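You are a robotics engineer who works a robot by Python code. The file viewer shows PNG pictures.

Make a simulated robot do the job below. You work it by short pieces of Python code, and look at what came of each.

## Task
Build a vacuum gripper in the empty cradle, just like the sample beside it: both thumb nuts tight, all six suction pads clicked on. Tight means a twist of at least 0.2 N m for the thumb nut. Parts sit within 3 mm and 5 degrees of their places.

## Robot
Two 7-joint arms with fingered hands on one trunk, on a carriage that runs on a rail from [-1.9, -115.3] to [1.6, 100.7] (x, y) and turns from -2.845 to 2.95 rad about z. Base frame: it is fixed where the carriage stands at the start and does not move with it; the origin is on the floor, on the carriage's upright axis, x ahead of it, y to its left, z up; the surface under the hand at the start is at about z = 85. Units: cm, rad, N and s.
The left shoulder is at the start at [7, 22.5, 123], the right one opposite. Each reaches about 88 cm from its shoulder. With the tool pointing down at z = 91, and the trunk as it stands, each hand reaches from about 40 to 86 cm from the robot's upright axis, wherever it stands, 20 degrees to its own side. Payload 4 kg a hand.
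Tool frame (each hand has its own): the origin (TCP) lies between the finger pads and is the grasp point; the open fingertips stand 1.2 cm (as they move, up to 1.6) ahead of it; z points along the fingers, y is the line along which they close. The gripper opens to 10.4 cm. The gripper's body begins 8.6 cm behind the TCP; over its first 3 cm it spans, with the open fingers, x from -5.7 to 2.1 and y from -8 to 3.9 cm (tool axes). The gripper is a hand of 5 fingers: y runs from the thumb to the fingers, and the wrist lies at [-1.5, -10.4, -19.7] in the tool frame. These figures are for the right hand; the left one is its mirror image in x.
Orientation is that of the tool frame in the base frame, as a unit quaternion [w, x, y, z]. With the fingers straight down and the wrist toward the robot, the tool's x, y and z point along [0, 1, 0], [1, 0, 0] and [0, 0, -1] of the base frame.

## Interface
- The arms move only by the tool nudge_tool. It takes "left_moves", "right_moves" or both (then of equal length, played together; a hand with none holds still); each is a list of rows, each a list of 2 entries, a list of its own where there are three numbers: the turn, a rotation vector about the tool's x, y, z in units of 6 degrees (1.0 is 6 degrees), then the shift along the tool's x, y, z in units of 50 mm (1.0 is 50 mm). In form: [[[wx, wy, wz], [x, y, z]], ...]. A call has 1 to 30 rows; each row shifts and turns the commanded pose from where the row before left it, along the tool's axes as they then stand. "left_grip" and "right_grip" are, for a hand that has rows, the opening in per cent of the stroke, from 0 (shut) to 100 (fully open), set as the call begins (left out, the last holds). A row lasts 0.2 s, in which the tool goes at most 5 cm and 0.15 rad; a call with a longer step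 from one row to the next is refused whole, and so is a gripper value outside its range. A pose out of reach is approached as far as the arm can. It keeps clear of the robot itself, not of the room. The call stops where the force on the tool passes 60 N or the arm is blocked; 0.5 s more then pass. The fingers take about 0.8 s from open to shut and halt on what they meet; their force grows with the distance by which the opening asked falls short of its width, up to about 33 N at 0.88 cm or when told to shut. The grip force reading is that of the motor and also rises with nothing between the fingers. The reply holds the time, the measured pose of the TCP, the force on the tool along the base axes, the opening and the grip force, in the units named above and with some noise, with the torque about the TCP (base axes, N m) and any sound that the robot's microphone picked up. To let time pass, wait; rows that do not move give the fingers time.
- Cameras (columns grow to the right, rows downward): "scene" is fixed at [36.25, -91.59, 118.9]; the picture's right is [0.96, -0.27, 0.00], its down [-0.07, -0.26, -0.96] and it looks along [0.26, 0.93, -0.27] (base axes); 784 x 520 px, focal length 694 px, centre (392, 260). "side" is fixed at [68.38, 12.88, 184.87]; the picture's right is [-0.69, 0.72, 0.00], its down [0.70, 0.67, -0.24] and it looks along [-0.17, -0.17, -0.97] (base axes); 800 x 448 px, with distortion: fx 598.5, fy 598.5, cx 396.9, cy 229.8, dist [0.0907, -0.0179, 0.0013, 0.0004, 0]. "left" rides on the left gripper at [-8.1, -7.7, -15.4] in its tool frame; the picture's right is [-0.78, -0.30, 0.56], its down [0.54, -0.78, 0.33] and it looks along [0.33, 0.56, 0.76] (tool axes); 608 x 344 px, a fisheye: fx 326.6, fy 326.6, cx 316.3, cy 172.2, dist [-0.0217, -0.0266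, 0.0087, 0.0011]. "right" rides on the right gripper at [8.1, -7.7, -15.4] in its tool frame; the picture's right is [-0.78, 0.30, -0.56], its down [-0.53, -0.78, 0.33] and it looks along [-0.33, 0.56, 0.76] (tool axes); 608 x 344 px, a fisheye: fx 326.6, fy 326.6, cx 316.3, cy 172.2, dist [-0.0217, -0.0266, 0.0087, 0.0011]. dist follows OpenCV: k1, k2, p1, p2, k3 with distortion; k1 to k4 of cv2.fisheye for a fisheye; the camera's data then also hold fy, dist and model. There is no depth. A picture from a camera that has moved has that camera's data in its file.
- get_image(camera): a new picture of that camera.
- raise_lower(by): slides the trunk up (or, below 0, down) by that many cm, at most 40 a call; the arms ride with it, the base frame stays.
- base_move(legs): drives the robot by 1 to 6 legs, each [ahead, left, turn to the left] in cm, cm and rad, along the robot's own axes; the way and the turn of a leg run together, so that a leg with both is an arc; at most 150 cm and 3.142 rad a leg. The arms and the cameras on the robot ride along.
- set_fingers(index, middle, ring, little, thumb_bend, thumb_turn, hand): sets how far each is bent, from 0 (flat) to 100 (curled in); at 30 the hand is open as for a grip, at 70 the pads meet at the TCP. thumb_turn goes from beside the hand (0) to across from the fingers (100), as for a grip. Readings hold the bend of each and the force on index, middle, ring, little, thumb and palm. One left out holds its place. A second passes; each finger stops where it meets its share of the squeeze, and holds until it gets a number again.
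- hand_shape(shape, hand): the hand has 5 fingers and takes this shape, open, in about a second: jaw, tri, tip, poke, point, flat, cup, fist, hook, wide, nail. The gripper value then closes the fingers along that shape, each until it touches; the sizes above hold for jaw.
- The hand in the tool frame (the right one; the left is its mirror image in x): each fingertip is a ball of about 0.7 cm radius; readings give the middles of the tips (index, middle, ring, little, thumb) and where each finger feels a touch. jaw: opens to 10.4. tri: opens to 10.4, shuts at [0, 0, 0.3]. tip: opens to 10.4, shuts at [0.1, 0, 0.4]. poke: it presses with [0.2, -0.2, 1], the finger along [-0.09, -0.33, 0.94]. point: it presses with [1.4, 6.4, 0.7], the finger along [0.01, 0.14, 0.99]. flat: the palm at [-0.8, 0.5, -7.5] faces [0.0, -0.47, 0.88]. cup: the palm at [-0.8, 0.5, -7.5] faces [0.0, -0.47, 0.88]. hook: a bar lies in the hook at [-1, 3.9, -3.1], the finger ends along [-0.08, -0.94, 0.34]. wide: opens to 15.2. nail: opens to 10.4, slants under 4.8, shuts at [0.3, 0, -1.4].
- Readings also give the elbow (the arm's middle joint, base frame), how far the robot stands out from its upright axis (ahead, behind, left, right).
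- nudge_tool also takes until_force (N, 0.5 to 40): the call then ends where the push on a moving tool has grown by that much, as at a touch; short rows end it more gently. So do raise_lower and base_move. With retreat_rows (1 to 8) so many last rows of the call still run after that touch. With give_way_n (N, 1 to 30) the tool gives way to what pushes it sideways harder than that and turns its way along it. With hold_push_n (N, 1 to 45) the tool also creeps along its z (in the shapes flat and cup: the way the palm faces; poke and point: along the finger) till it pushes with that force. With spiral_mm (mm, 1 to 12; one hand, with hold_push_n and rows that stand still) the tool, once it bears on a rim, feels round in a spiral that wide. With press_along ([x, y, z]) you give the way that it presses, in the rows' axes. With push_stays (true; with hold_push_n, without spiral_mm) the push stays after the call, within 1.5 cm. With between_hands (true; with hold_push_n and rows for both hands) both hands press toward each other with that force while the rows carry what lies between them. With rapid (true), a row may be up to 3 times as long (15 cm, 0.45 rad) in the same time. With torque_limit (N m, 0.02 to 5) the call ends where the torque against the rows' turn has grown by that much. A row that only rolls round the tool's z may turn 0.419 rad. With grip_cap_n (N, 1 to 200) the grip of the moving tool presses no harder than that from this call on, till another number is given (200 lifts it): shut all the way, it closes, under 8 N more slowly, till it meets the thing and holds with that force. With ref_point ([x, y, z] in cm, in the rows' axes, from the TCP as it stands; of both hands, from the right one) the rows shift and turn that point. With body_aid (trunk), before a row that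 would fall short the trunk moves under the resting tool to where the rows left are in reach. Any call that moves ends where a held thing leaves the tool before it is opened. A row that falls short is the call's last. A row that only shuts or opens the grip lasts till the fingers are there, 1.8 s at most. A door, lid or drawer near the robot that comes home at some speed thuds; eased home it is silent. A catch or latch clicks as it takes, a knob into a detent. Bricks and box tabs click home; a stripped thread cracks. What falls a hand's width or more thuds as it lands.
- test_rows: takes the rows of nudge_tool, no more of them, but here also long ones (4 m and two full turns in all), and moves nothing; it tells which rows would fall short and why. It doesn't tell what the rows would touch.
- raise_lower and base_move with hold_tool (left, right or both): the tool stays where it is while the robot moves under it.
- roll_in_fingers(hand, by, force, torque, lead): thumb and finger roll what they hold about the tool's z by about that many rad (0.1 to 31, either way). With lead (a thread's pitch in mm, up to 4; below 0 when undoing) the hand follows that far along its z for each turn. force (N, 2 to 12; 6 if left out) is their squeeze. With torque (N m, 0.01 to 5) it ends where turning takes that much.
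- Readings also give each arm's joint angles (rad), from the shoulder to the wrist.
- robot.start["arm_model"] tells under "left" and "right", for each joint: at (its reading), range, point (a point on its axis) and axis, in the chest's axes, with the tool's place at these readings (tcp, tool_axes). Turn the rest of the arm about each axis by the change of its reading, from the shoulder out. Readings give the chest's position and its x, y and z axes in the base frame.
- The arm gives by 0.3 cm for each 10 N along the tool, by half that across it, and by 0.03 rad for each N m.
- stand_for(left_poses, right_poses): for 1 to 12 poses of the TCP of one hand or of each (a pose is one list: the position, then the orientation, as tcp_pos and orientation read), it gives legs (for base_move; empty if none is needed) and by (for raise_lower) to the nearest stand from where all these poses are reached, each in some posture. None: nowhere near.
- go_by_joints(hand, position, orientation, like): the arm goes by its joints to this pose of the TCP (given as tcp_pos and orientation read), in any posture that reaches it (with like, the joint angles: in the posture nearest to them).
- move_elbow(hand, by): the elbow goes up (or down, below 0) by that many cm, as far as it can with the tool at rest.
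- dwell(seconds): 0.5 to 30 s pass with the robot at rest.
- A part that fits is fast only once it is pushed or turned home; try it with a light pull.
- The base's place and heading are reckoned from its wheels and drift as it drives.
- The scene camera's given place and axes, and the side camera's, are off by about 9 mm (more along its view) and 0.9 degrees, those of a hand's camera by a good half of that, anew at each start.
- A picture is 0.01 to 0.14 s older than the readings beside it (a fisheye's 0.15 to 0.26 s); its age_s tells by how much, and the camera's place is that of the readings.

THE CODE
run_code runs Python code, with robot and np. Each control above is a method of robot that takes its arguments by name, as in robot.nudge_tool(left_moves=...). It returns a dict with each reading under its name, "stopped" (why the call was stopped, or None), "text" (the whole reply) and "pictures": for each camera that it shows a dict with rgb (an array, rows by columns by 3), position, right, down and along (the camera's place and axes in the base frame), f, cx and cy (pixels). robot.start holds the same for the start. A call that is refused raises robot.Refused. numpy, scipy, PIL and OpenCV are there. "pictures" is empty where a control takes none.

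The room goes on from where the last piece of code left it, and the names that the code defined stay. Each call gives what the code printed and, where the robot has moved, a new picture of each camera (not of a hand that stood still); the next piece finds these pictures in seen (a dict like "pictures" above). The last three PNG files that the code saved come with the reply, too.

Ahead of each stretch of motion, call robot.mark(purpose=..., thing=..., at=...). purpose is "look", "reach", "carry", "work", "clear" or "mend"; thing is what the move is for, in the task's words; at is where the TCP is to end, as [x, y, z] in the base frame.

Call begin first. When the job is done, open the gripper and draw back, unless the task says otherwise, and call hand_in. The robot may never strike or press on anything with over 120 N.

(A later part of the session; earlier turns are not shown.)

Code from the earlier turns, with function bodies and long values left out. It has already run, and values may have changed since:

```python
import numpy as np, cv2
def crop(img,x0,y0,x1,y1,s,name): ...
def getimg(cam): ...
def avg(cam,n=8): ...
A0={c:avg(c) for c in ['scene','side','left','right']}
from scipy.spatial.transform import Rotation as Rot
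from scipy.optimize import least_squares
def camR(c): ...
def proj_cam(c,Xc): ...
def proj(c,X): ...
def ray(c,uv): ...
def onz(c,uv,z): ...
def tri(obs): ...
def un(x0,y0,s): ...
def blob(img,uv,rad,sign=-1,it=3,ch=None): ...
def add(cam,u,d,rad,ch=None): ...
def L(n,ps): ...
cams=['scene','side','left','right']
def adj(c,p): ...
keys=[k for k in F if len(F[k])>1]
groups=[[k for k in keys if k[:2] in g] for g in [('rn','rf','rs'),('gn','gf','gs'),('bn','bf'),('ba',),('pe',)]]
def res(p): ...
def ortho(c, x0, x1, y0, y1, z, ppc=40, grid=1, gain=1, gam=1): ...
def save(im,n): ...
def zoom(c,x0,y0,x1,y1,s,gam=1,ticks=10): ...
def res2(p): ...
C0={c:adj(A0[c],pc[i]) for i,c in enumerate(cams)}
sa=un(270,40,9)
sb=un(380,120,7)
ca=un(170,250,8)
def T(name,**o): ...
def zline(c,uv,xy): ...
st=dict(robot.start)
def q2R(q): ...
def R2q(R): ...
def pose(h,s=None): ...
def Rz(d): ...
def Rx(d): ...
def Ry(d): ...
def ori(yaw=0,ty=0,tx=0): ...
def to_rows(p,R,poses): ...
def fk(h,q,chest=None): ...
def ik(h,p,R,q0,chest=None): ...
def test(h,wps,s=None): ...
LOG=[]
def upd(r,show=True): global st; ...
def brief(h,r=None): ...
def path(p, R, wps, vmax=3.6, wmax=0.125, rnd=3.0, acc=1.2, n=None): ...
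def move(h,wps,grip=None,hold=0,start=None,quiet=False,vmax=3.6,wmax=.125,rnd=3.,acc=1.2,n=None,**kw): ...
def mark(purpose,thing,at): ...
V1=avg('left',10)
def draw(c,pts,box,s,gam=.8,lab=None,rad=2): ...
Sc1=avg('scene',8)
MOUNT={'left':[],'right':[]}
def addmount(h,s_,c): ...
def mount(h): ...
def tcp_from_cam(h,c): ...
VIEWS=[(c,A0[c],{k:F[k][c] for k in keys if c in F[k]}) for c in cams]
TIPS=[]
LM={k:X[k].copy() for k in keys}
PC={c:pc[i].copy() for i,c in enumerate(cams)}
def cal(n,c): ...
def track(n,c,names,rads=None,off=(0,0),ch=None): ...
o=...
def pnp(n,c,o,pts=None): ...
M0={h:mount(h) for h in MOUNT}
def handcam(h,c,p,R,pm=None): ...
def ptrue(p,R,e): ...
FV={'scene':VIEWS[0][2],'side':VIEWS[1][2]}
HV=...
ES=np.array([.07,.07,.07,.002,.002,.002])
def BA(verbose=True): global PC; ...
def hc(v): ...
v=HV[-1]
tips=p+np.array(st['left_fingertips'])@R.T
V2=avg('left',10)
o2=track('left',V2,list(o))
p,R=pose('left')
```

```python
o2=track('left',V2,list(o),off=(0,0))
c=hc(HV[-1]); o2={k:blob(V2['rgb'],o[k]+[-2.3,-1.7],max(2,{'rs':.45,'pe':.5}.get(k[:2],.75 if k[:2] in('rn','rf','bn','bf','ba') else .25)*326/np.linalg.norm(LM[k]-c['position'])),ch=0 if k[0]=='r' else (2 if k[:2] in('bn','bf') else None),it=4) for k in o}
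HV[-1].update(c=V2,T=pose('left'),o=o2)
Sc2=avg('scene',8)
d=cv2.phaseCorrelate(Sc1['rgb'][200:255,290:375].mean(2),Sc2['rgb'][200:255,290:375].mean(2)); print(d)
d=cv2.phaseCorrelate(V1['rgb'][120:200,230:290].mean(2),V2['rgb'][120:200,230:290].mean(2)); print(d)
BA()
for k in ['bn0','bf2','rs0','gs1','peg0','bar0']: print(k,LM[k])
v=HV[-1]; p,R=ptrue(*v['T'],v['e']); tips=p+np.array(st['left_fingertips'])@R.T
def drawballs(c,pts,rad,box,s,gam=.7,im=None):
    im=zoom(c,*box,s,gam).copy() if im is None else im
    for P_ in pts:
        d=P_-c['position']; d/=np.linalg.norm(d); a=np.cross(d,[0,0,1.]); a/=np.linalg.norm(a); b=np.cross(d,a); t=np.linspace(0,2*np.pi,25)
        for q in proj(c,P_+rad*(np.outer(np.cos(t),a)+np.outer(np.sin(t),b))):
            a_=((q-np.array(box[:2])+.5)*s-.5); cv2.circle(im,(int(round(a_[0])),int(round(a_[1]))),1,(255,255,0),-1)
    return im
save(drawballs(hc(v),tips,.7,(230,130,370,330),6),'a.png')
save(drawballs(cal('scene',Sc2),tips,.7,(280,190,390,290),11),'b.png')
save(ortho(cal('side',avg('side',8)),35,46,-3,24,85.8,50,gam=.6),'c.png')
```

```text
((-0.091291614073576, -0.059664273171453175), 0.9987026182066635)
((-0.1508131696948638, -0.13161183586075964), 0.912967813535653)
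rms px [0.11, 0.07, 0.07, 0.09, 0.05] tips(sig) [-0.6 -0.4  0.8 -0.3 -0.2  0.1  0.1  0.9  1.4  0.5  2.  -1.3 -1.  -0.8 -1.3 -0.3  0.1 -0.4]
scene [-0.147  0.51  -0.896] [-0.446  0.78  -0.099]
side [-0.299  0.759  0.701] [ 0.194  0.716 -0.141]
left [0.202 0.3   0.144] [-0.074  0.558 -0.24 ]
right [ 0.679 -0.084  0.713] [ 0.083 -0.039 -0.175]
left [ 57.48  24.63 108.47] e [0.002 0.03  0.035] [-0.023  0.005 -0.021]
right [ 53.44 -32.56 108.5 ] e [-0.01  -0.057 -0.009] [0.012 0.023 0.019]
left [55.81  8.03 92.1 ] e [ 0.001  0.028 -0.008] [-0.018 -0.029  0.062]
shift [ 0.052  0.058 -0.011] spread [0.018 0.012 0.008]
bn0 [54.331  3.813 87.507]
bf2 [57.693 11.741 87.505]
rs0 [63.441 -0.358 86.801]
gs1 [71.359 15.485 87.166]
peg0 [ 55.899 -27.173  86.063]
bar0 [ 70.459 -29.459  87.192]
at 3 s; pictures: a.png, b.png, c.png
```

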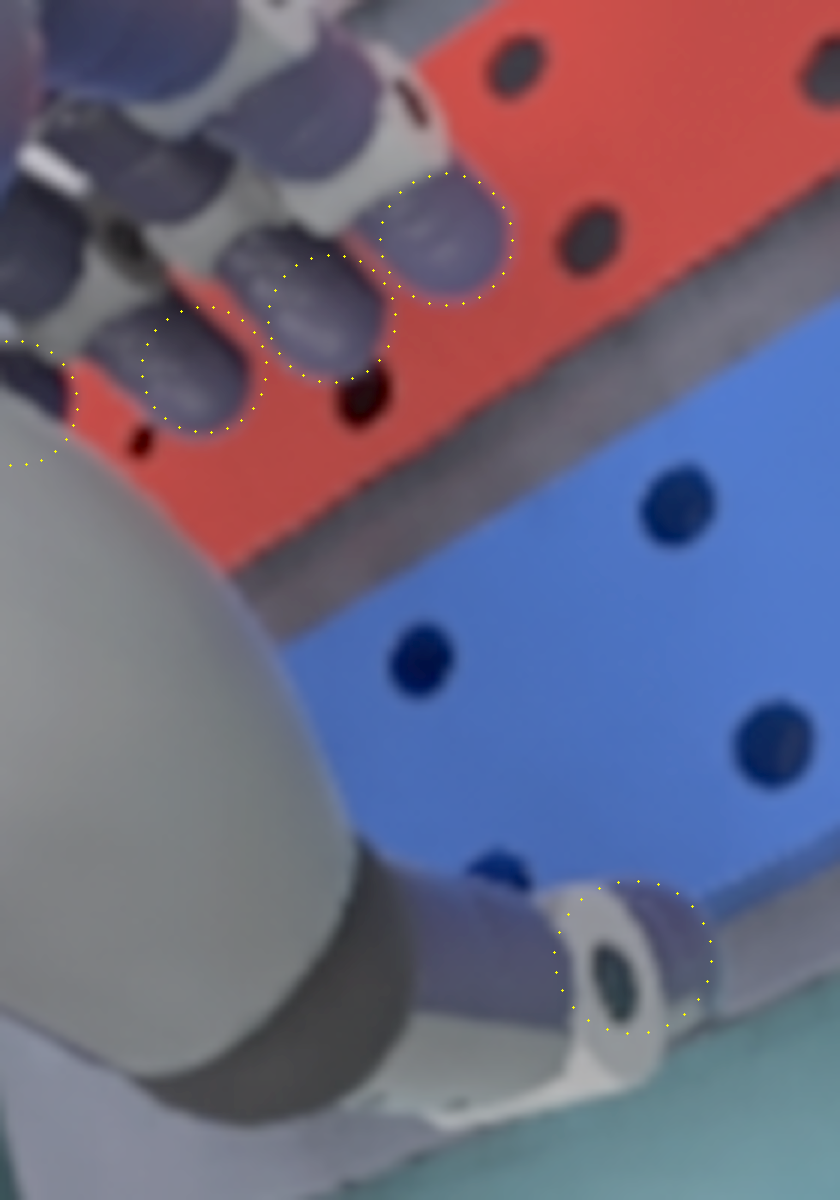

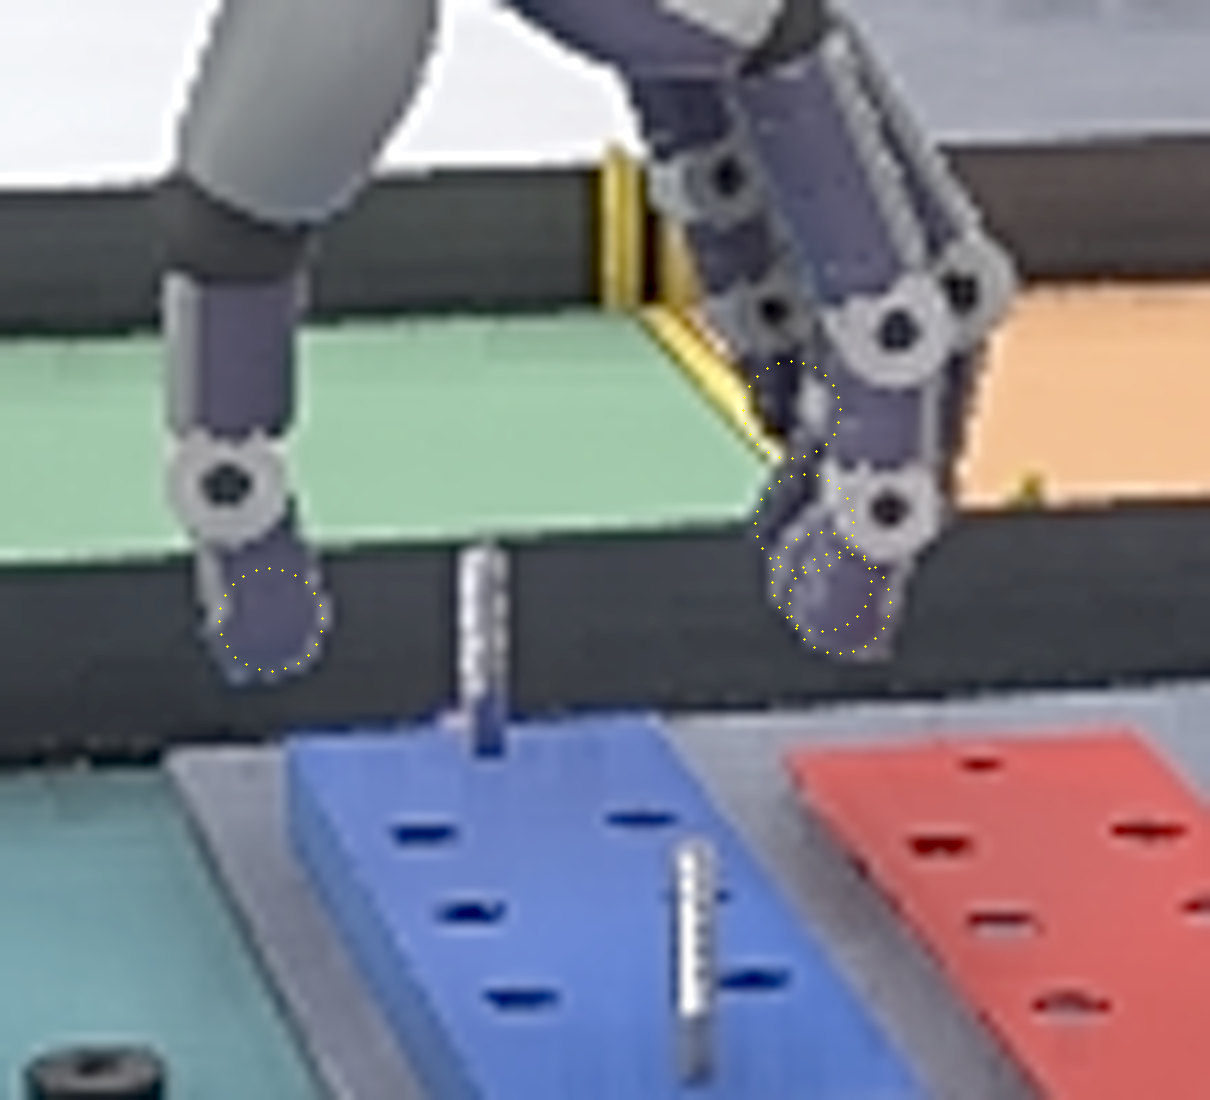

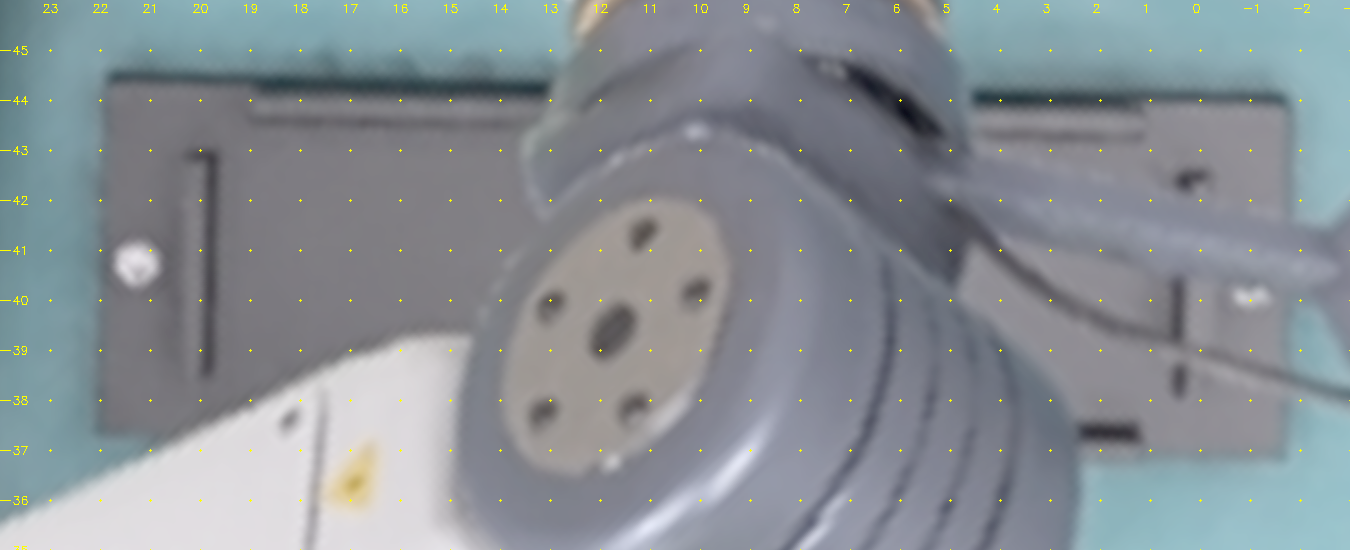

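```python
def rigid2(A,B):
    # yaw (deg) and shift taking model xy A to measured xy B
    A=np.array(A)[:,:2];B=np.array(B)[:,:2];a=A-A.mean(0);b=B-B.mean(0)
    th=np.arctan2((a[:,0]*b[:,1]-a[:,1]*b[:,0]).sum(),(a*b).sum()); R=np.array([[np.cos(th),-np.sin(th)],[np.sin(th),np.cos(th)]])
    return np.degrees(th),B.mean(0)-R@A.mean(0)
HM={'n0':(-1.6,-4),'n1':(-1.6,0),'n2':(-1.6,4),'f0':(1.6,-4),'f1':(1.6,0),'f2':(1.6,4),'s0':(0,-8),'s1':(0,8)}
PL={}
for a in 'brg':
    ks=[k for k in HM if a+k in LM]; PL[a]=(*rigid2([HM[k] for k in ks],[LM[a+k] for k in ks]),np.mean([LM[a+k][2] for k in ks])); print(a,PL[a])
zs=T('sample screw',side=sa(530,412),scene=ca(631,1256))[2]
scr=[onz(C0['side'],blob(A0['side']['rgb'],sb(*q),4,sign=1),zs) for q in [(465,536),(1152,1179)]]; print(scr)
CR=rigid2([(0,-11.1),(0,11.1)],scr); print('cradle',CR)
LM['scr0'],LM['scr1']=scr
for k,q in zip(['scr0','scr1'],[(465,536),(1152,1179)]): FV['side'][k]=blob(A0['side']['rgb'],sb(*q),4,sign=1)
yaw,c2,zt=PL['b']
g=np.r_[c2+[0.03,0],87.5]
mark('reach','blue base',g)
r=move('left',[(g,ori(yaw))],vmax=1.6,acc=.7)
```

```text
b (np.float64(-1.1423038746671863), array([56.011,  7.778]), np.float64(87.50832081181225))
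r (np.float64(-1.166236948640588), array([63.601,  7.637]), np.float64(86.80189577255061))
g (np.float64(-1.114249165488469), array([71.195,  7.486]), np.float64(87.1647691686058))
sample screw [ 39.839 -30.032  86.214] [ 0.2 -0.2  0.1  0. ]
[array([40.425, -1.003, 86.214]), array([40.835, 21.234, 86.214])]
cradle (np.float64(-1.0557665485007452), array([40.63 , 10.116]))
left t 4.2 stop: None pos [56.05  7.76 87.34] rot(vs down,deg) [ 0.    -0.324 -0.81 ] F [-0.3, -0.5, 0.1] T [-0.02, 0.0, -0.01] w 6.49 gf 0.1
   tips [[-0.6, 3.83, 0.36], [1.1, 3.94, 0.49], [2.6, 4.01, 0.01], [4.37, 4.2, -1.23], [0.05, -3.99, 0.3]] ff [0.1, 0.0, 0.0, 0.0, 0.0, 0.0] q [0.632, 0.389, -0.866, 1.824, 0.241, -1.503, 0.878] chest z 123.02
at 4 s; pictures: scene, left, side
```

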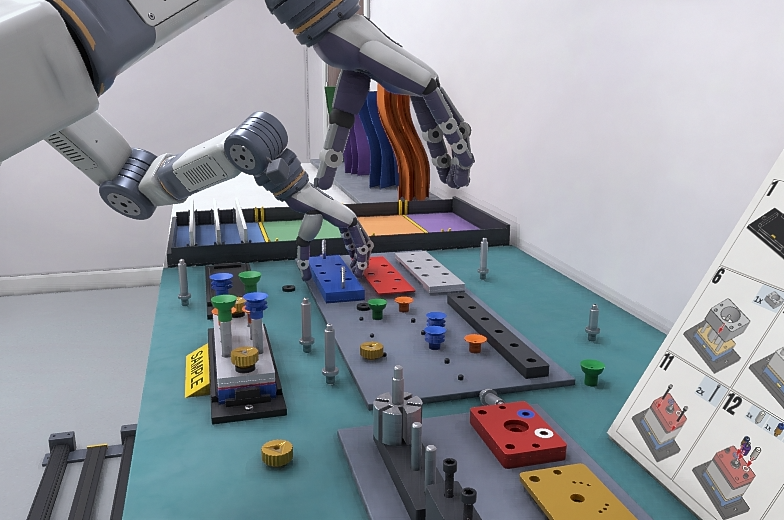

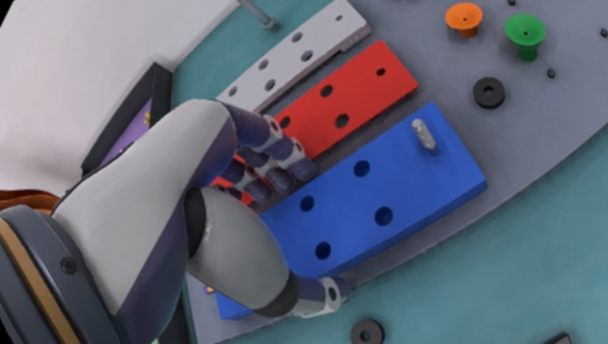

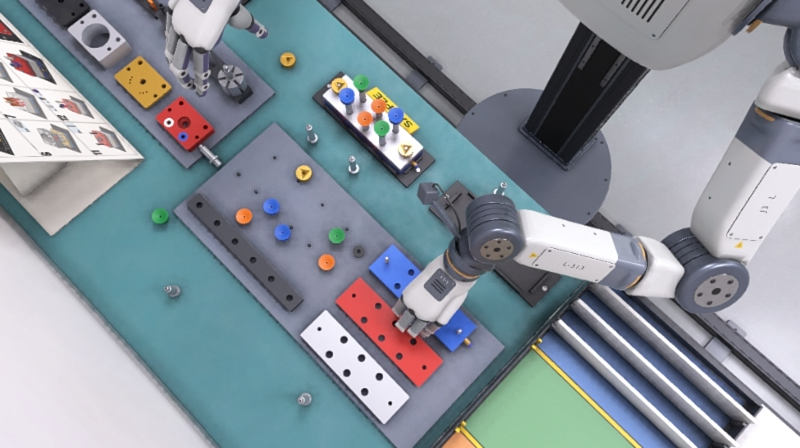

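```python
Z=[[0,0,0],[0,0,0]]
def grip(h,pct,cap=None,n=1,**kw):
    a={h+'_moves':[Z]*n,h+'_grip':float(pct)}
    if cap: a['grip_cap_n']=cap
    r=upd(robot.nudge_tool(**a,**kw)); brief(h); return r
r=move('left',[(g,ori(yaw))],grip=46,hold=4)
Vg=avg('left',6)
c=handcam('left',Vg,*pose('left')); save(draw(c,[LM[k] for k in keys],(200,0,608,344),3,lab=keys),'a.png')
```

```text
left t 5.7 stop: None pos [56.08  7.89 87.62] rot(vs down,deg) [ 0.     0.162 -1.621] F [0.5, -0.1, -0.4] T [-0.01, -0.07, -0.01] w 4.78 gf 6.2
   tips [[-0.62, 3.31, 0.4], [1.07, 3.28, 0.36], [2.83, 3.21, 0.07], [4.3, 2.77, -1.15], [0.06, -3.31, 0.38]] ff [7.5, 4.4, 2.1, 0.0, 13.8, 0.1] q [0.637, 0.391, -0.862, 1.824, 0.255, -1.508, 0.866] chest z 123.02
at 6 s; pictures: scene, left, side, a.png
```

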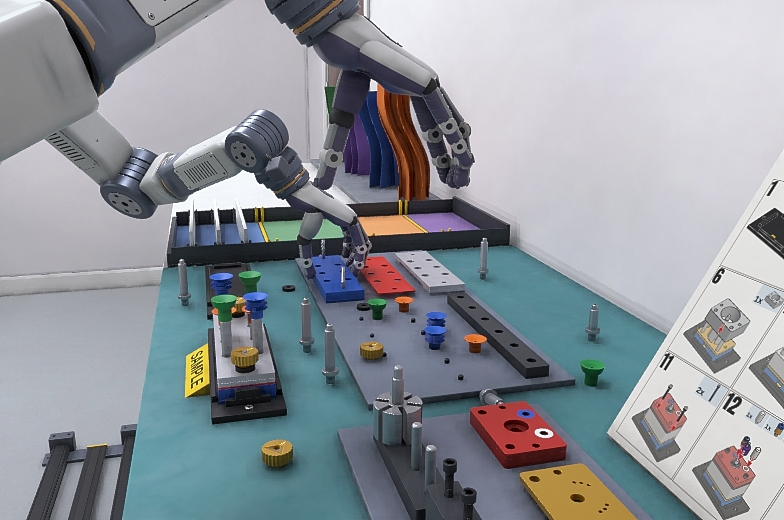

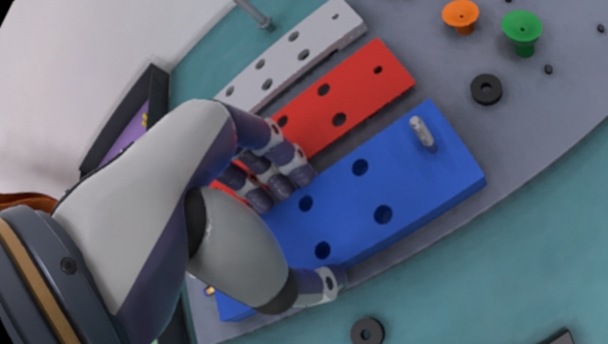

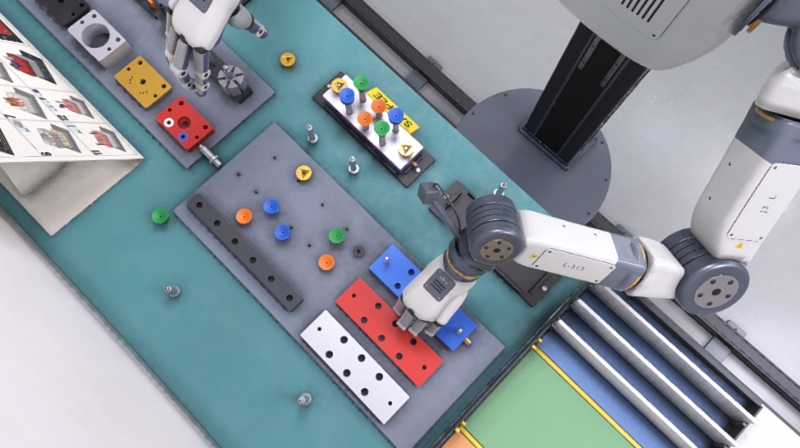

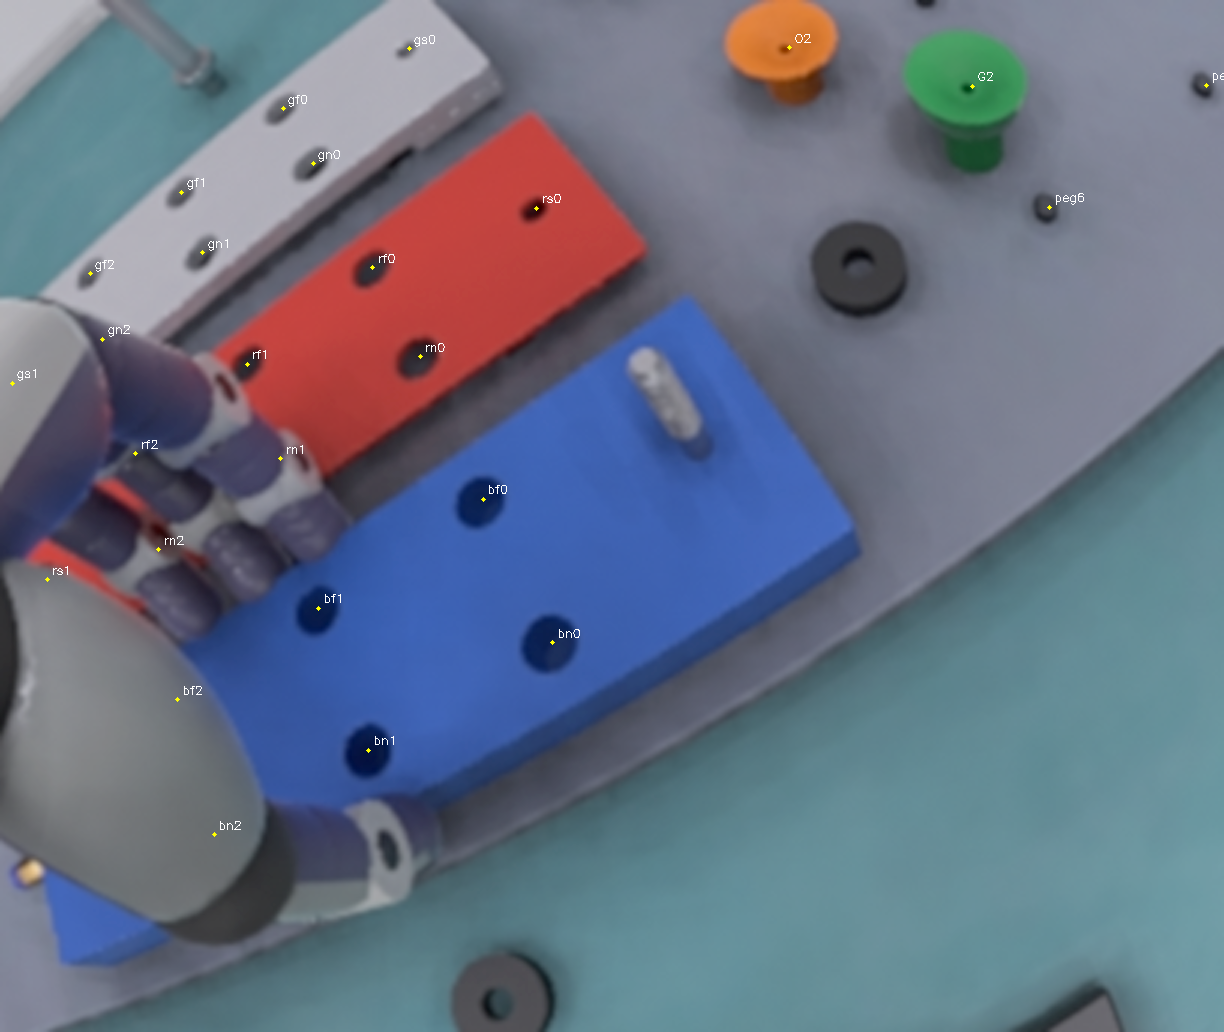

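```python
p,R=pose('left')
# held part: pose in the tool frame
def inhand(p,R,pp,RR): return R.T@(np.array(pp)-p),R.T@RR
def tool_for(hp,hR,pp,RR): R=RR@hR.T; return np.array(pp)-R@hp,R
hp,hR=inhand(p,R,np.r_[c2,zt],Rz(yaw))
tp_,tR=tool_for(hp,hR,np.r_[CR[1],zt],Rz(CR[0])); print(tp_)
mark('carry','blue base',tp_)
r=move('left',[(p+[0,0,4],R),(tp_+[0,0,4],tR),(tp_+[0,0,2.0],tR)],hold=2,vmax=3)
def look(h,n=6):
    c=avg(h,n); return handcam(h,c,*pose(h))
Vh=look('left'); p,R=pose('left')
def plate_pts(pp,RR,ks): return [pp+RR@np.r_[HM[k],0] for k in ks]
ks=['n0','n1','f0','f1','s0']
save(draw(Vh,plate_pts(p+R@hp,R@hR,ks)+[LM['scr0']],(200,0,608,344),3,lab=ks+['scr']),'a.png')
```

```text
[40.699 10.228 87.62 ]
left t 6.9 stop: stopped in row 4 (left hand): the held thing left the tool; the commanded pose is now the measured one pos [55.85  7.91 89.99] rot(vs down,deg) [ 0.081  0.243 -1.459] F [-0.1, 0.2, -0.4] T [0.0, 0.02, -0.05] w 4.64 gf 0.0
   tips [[-0.6, 3.06, 0.4], [1.03, 3.1, 0.35], [2.69, 3.07, -0.02], [4.27, 3.28, -1.24], [-0.04, -3.17, 0.28]] ff [0.1, 0.0, 0.1, 0.0, 0.0, 0.1] q [0.663, 0.386, -0.84, 1.861, 0.279, -1.571, 0.855] chest z 122.95
at 7 s; pictures: scene, left, side, a.png
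```

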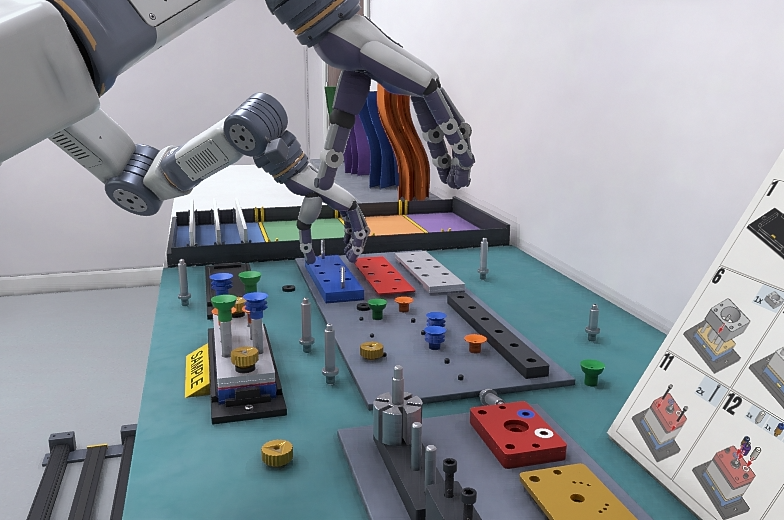

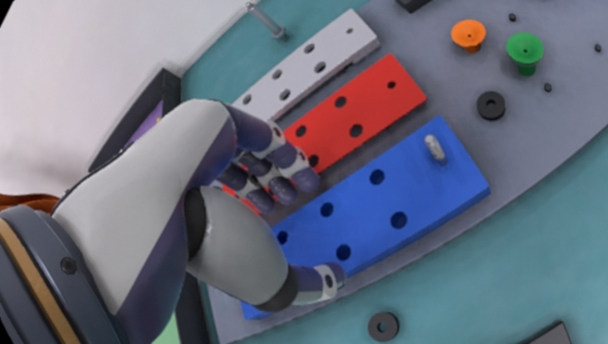

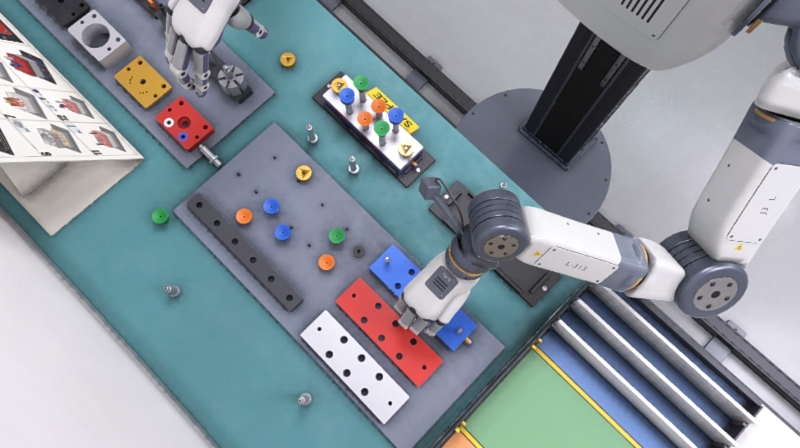

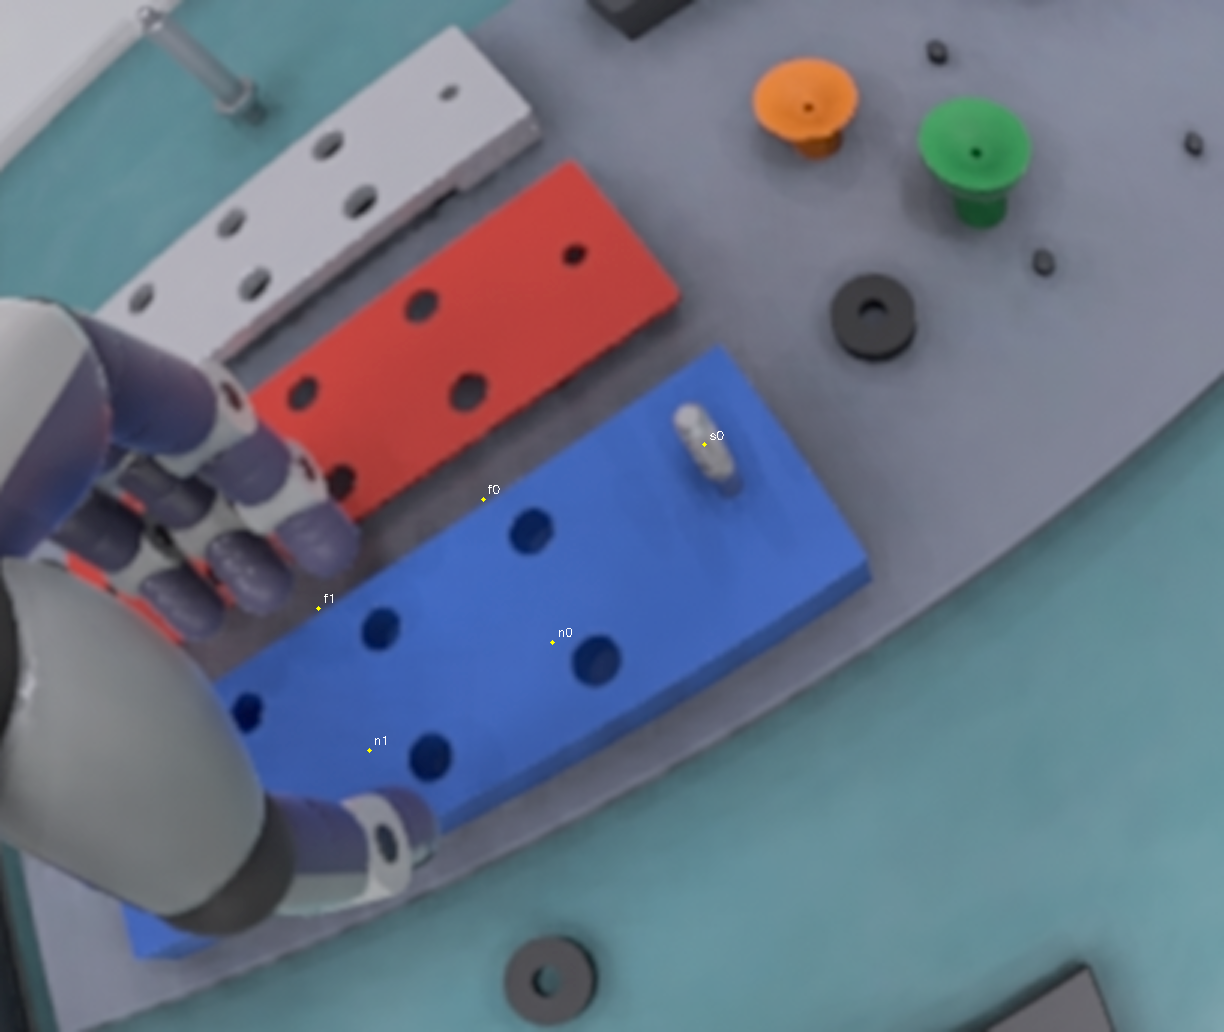

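```python
def trackp(c,pts,rad,ch=None,sign=-1):
    o={}
    for k,P_ in pts.items():
        uv=proj(c,P_)[0]; ppc=c['f']/np.linalg.norm(P_-c['position']); o[k]=blob(c['rgb'],uv,max(2,rad*ppc),ch=ch,it=5,sign=sign)
    return o
def localize(h,c,o,pts=None):
    pts=pts or LM; ks=list(o); Xs=np.array([pts[k] for k in ks]); uv=np.array([o[k] for k in ks]); T0=pose(h)
    f=lambda e:np.r_[((proj(handcam(h,c,*ptrue(*T0,e)),Xs)-uv)/.2).ravel(),e/np.array([.05,.05,.05,.001,.001,.001])]
    s=least_squares(f,np.zeros(6),loss='soft_l1'); print('loc e',s.x[:3],np.degrees(s.x[3:]),'res',np.round(np.abs(s.fun[:-6]).reshape(-1,2).max(1)*.2,1)); return s.x
o=trackp(Vh,{k:LM[k] for k in ['rf0','rf1','rn0']},.75,0); o.update(trackp(Vh,{k:LM[k] for k in ['rs0']},.45,0)); o.update(trackp(Vh,{k:LM[k] for k in ['O2','G2']},.25)); o.update(trackp(Vh,{k:LM[k] for k in ['peg3','peg5','peg6']},.5))
e=localize('left',Vh,o)
ob=trackp(Vh,{k:LM['b'+k] for k in ['f0','f1','n0','n1']},.75,2)
print(rigid2([HM[k] for k in ob],[onz(Vh,ob[k],zt) for k in ob]), PL['b'])
HV.append(dict(h='left',c=Vh,T=pose('left'),o=o,e=e,tips=[]))
p,R=pose('left'); save(drawballs(Vh,p+np.array(st['left_fingertips'])@R.T,.7,(230,130,370,330),5),'a.png')
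sg=LOG[-2]; p,R=pose('left',sg); save(drawballs(handcam('left',Vg,p,R),p+np.array(sg['left_fingertips'])@R.T,.7,(230,130,370,330),5),'b.png')
```

```text
loc e [-0.044  0.051  0.024] [0.006 0.013 0.052] res [0.1 0.2 0.1 0.2 0.2 0.1 0.2 0.3 0.1]
(np.float64(-0.7499460872800109), array([55.926,  7.752])) (np.float64(-1.1423038746671863), array([56.011,  7.778]), np.float64(87.50832081181225))
at 7 s; pictures: a.png, b.png
```

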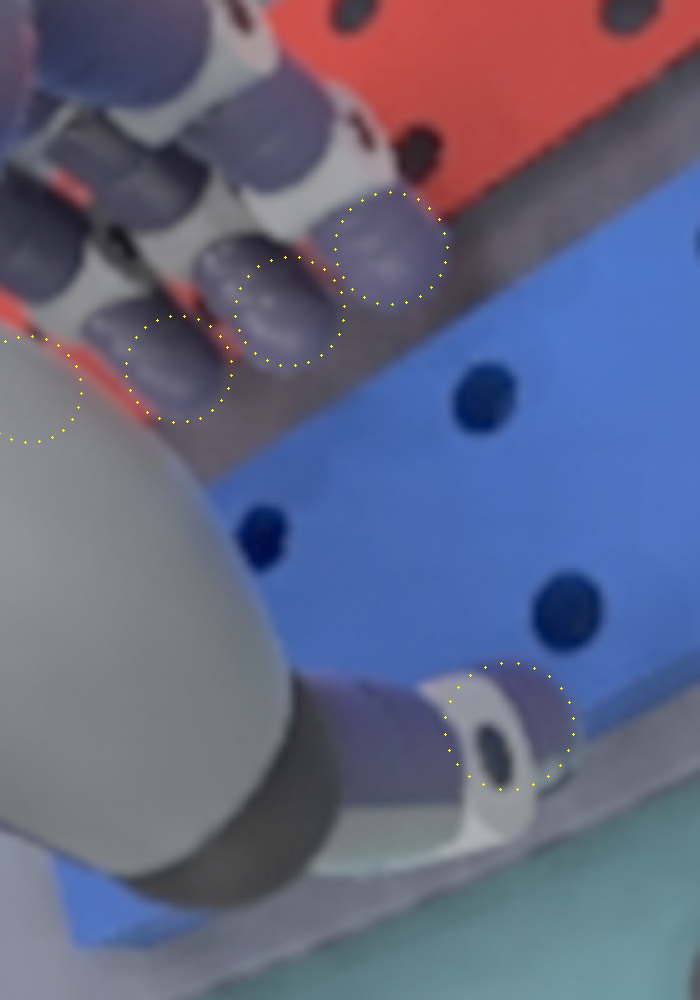

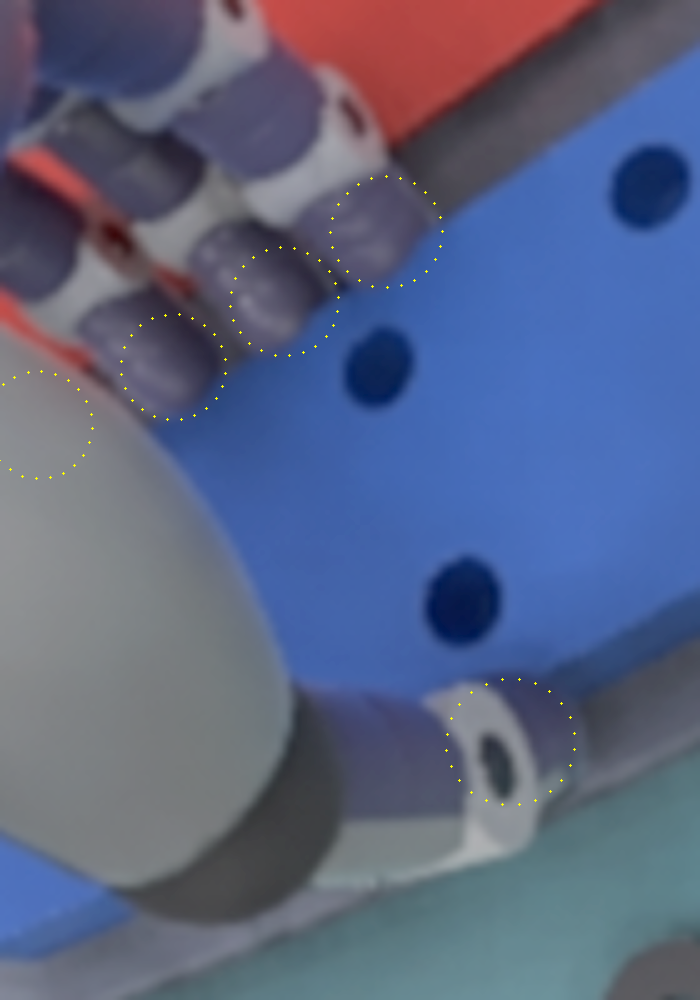

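```python
CMD={'left':pose('left'),'right':pose('right')}
ERR=[]
def after(h,r,target,q0):
    if r.get('stopped') or 'commanded pose is now' in r['text']: CMD[h]=pose(h); return
    CMD[h]=(np.array(target[0],float),target[1]); p,R=pose(h)
    ERR.append(dict(h=h,dp=p-CMD[h][0],dr=Rot.from_matrix(R@CMD[h][1].T).as_rotvec(),q=np.array(st[h+'_joint angles']),q0=q0,F=st[h+'_wrist_force']))
def move(h,wps,grip=None,hold=0,pre=0,quiet=False,vmax=3.6,wmax=.125,rnd=3.,acc=1.2,n=None,**kw):
    p,R=CMD[h]; ps=path(p,R,wps,vmax,wmax,rnd,acc,n); rows=[Z]*pre+to_rows(p,R,ps)+[Z]*hold
    assert len(rows)<=30,len(rows)
    a={h+'_moves':rows}; q0=np.array(st[h+'_joint angles'])
    if grip is not None: a[h+'_grip']=float(grip)
    r=upd(robot.nudge_tool(**a,**kw)); after(h,r,wps[-1],q0)
    if not quiet:
        brief(h); p,R=pose(h); print('   err',p-wps[-1][0],np.degrees(Rot.from_matrix(R@wps[-1][1].T).as_rotvec()))
    extra(r); return r
def extra(r):
    for l in r['text'].split('\n'):
        if not l.startswith(('time_s','left_','right_','trunk travel','robot x','stands out','chest','left joints','right joints')) or 'mean' in l: print('   >',l)
yaw,c2=-0.72,np.array([55.89,7.8]); g=np.r_[c2+[0.03,0.1],87.15]
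mark('mend','blue base',g)
r=move('left',[(g,ori(yaw))],grip=62,vmax=1.2,acc=.5)
r=grip('left',36,n=3); extra(r)
```

```text
left t 8.4 stop: None pos [55.93  8.   87.08] rot(vs down,deg) [ 0.    -0.324 -0.972] F [0.5, 0.5, 0.2] T [-0.01, 0.01, 0.0] w 6.51 gf 0.0
   tips [[-0.59, 3.91, 0.39], [1.13, 3.91, 0.42], [2.68, 3.9, -0.01], [4.26, 4.07, -1.17], [-0.01, -3.98, 0.27]] ff [0.1, 0.1, 0.0, 0.1, 0.0, 0.0] q [0.618, 0.389, -0.857, 1.826, 0.232, -1.496, 0.871] chest z 122.95
   err [ 0.01  0.1  -0.07] [-0.002 -0.324 -0.252]
left t 10.0 stop: None pos [55.92  8.02 87.08] rot(vs down,deg) [ 0.    -0.324 -0.972] F [0.7, 0.3, 0.3] T [-0.01, 0.02, 0.04] w 4.22 gf 20.1
   tips [[-0.63, 3.16, 0.4], [1.1, 3.24, 0.42], [2.69, 3.19, 0.01], [4.32, 2.61, -1.18], [-0.08, -3.35, 0.29]] ff [14.5, 8.0, 3.5, 0.0, 25.6, 0.1] q [0.618, 0.389, -0.857, 1.826, 0.234, -1.496, 0.871] chest z 122.93
   > left_mean force: [-0.08, 0.06, -0.12]
   > right_mean force: [0.09, -0.12, -0.02]
at 10 s; pictures: scene, left, side
```

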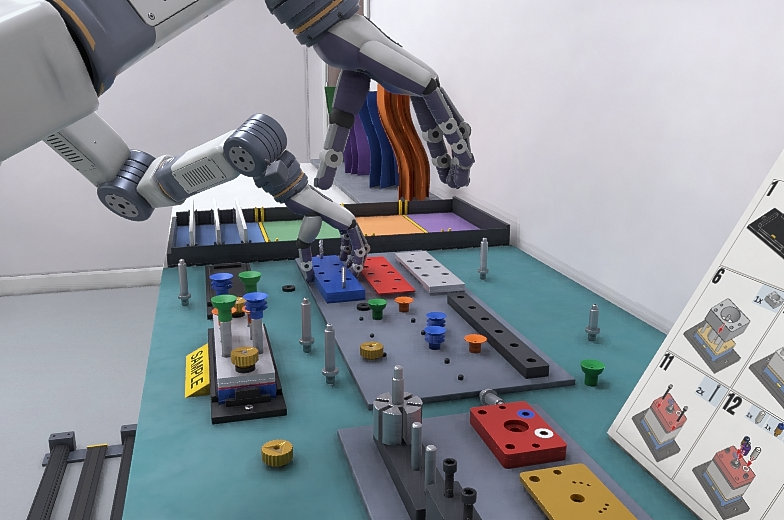

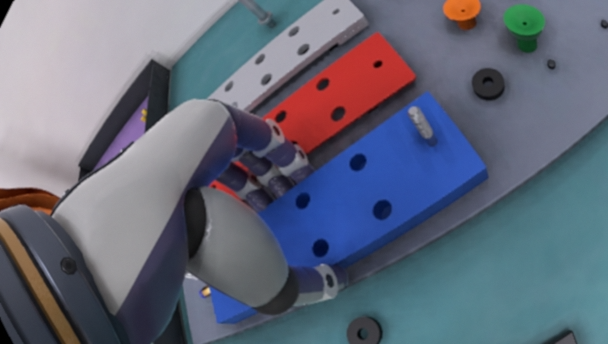

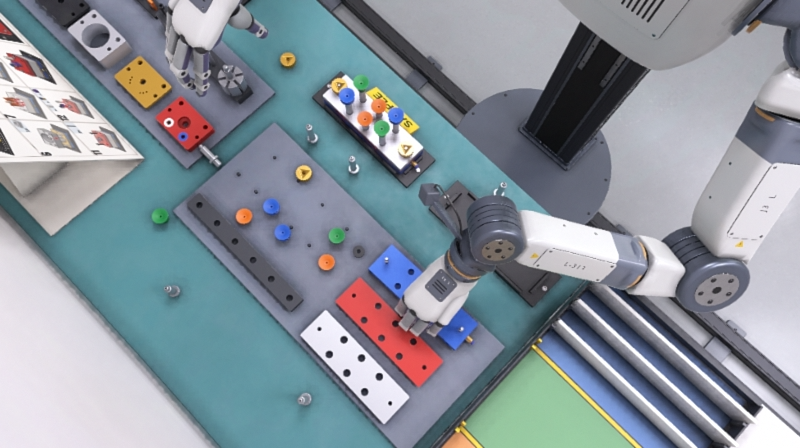

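```python
p,R=pose('left')
hp,hR=inhand(p,R,np.r_[c2,zt],Rz(yaw))
tp_,tR=tool_for(hp,hR,np.r_[CR[1],zt],Rz(CR[0])); print(tp_)
mark('carry','blue base',tp_)
r=move('left',[(CMD['left'][0]+[0,0,3.5],CMD['left'][1]),(tp_+[0,0,3.8],tR),(tp_+[0,0,1.9],tR)],hold=3,vmax=2.5,acc=.5)
Vh=look('left'); p,R=pose('left')
ks=['n0','n1','f0','f1','s0']
save(draw(Vh,plate_pts(p+R@hp,R@hR,ks)+[LM['scr0']],(200,0,608,344),3,lab=ks+['scr']),'a.png')
```

```text
[40.661 10.336 87.08 ]
left t 13.5 stop: None pos [40.73 10.46 89.07] rot(vs down,deg) [-0.081 -0.567 -1.459] F [0.5, 0.0, -4.1] T [0.0, 0.0, 0.05] w 4.41 gf 24.7
   tips [[-0.59, 3.1, 0.45], [1.1, 3.24, 0.42], [2.69, 3.19, 0.01], [4.32, 2.61, -1.18], [0.12, -3.26, 0.31]] ff [12.7, 8.2, 3.5, 0.1, 24.6, 0.1] q [0.382, 0.572, -0.908, 2.354, 0.12, -1.723, 1.023] chest z 122.92
   err [0.069 0.124 0.09 ] [-0.082 -0.242 -0.151]
   > left_mean force: [-0.03, -0.02, -4.8]
   > right_mean force: [0.01, 0.29, -0.04]
at 14 s; pictures: scene, left, side, a.png
```

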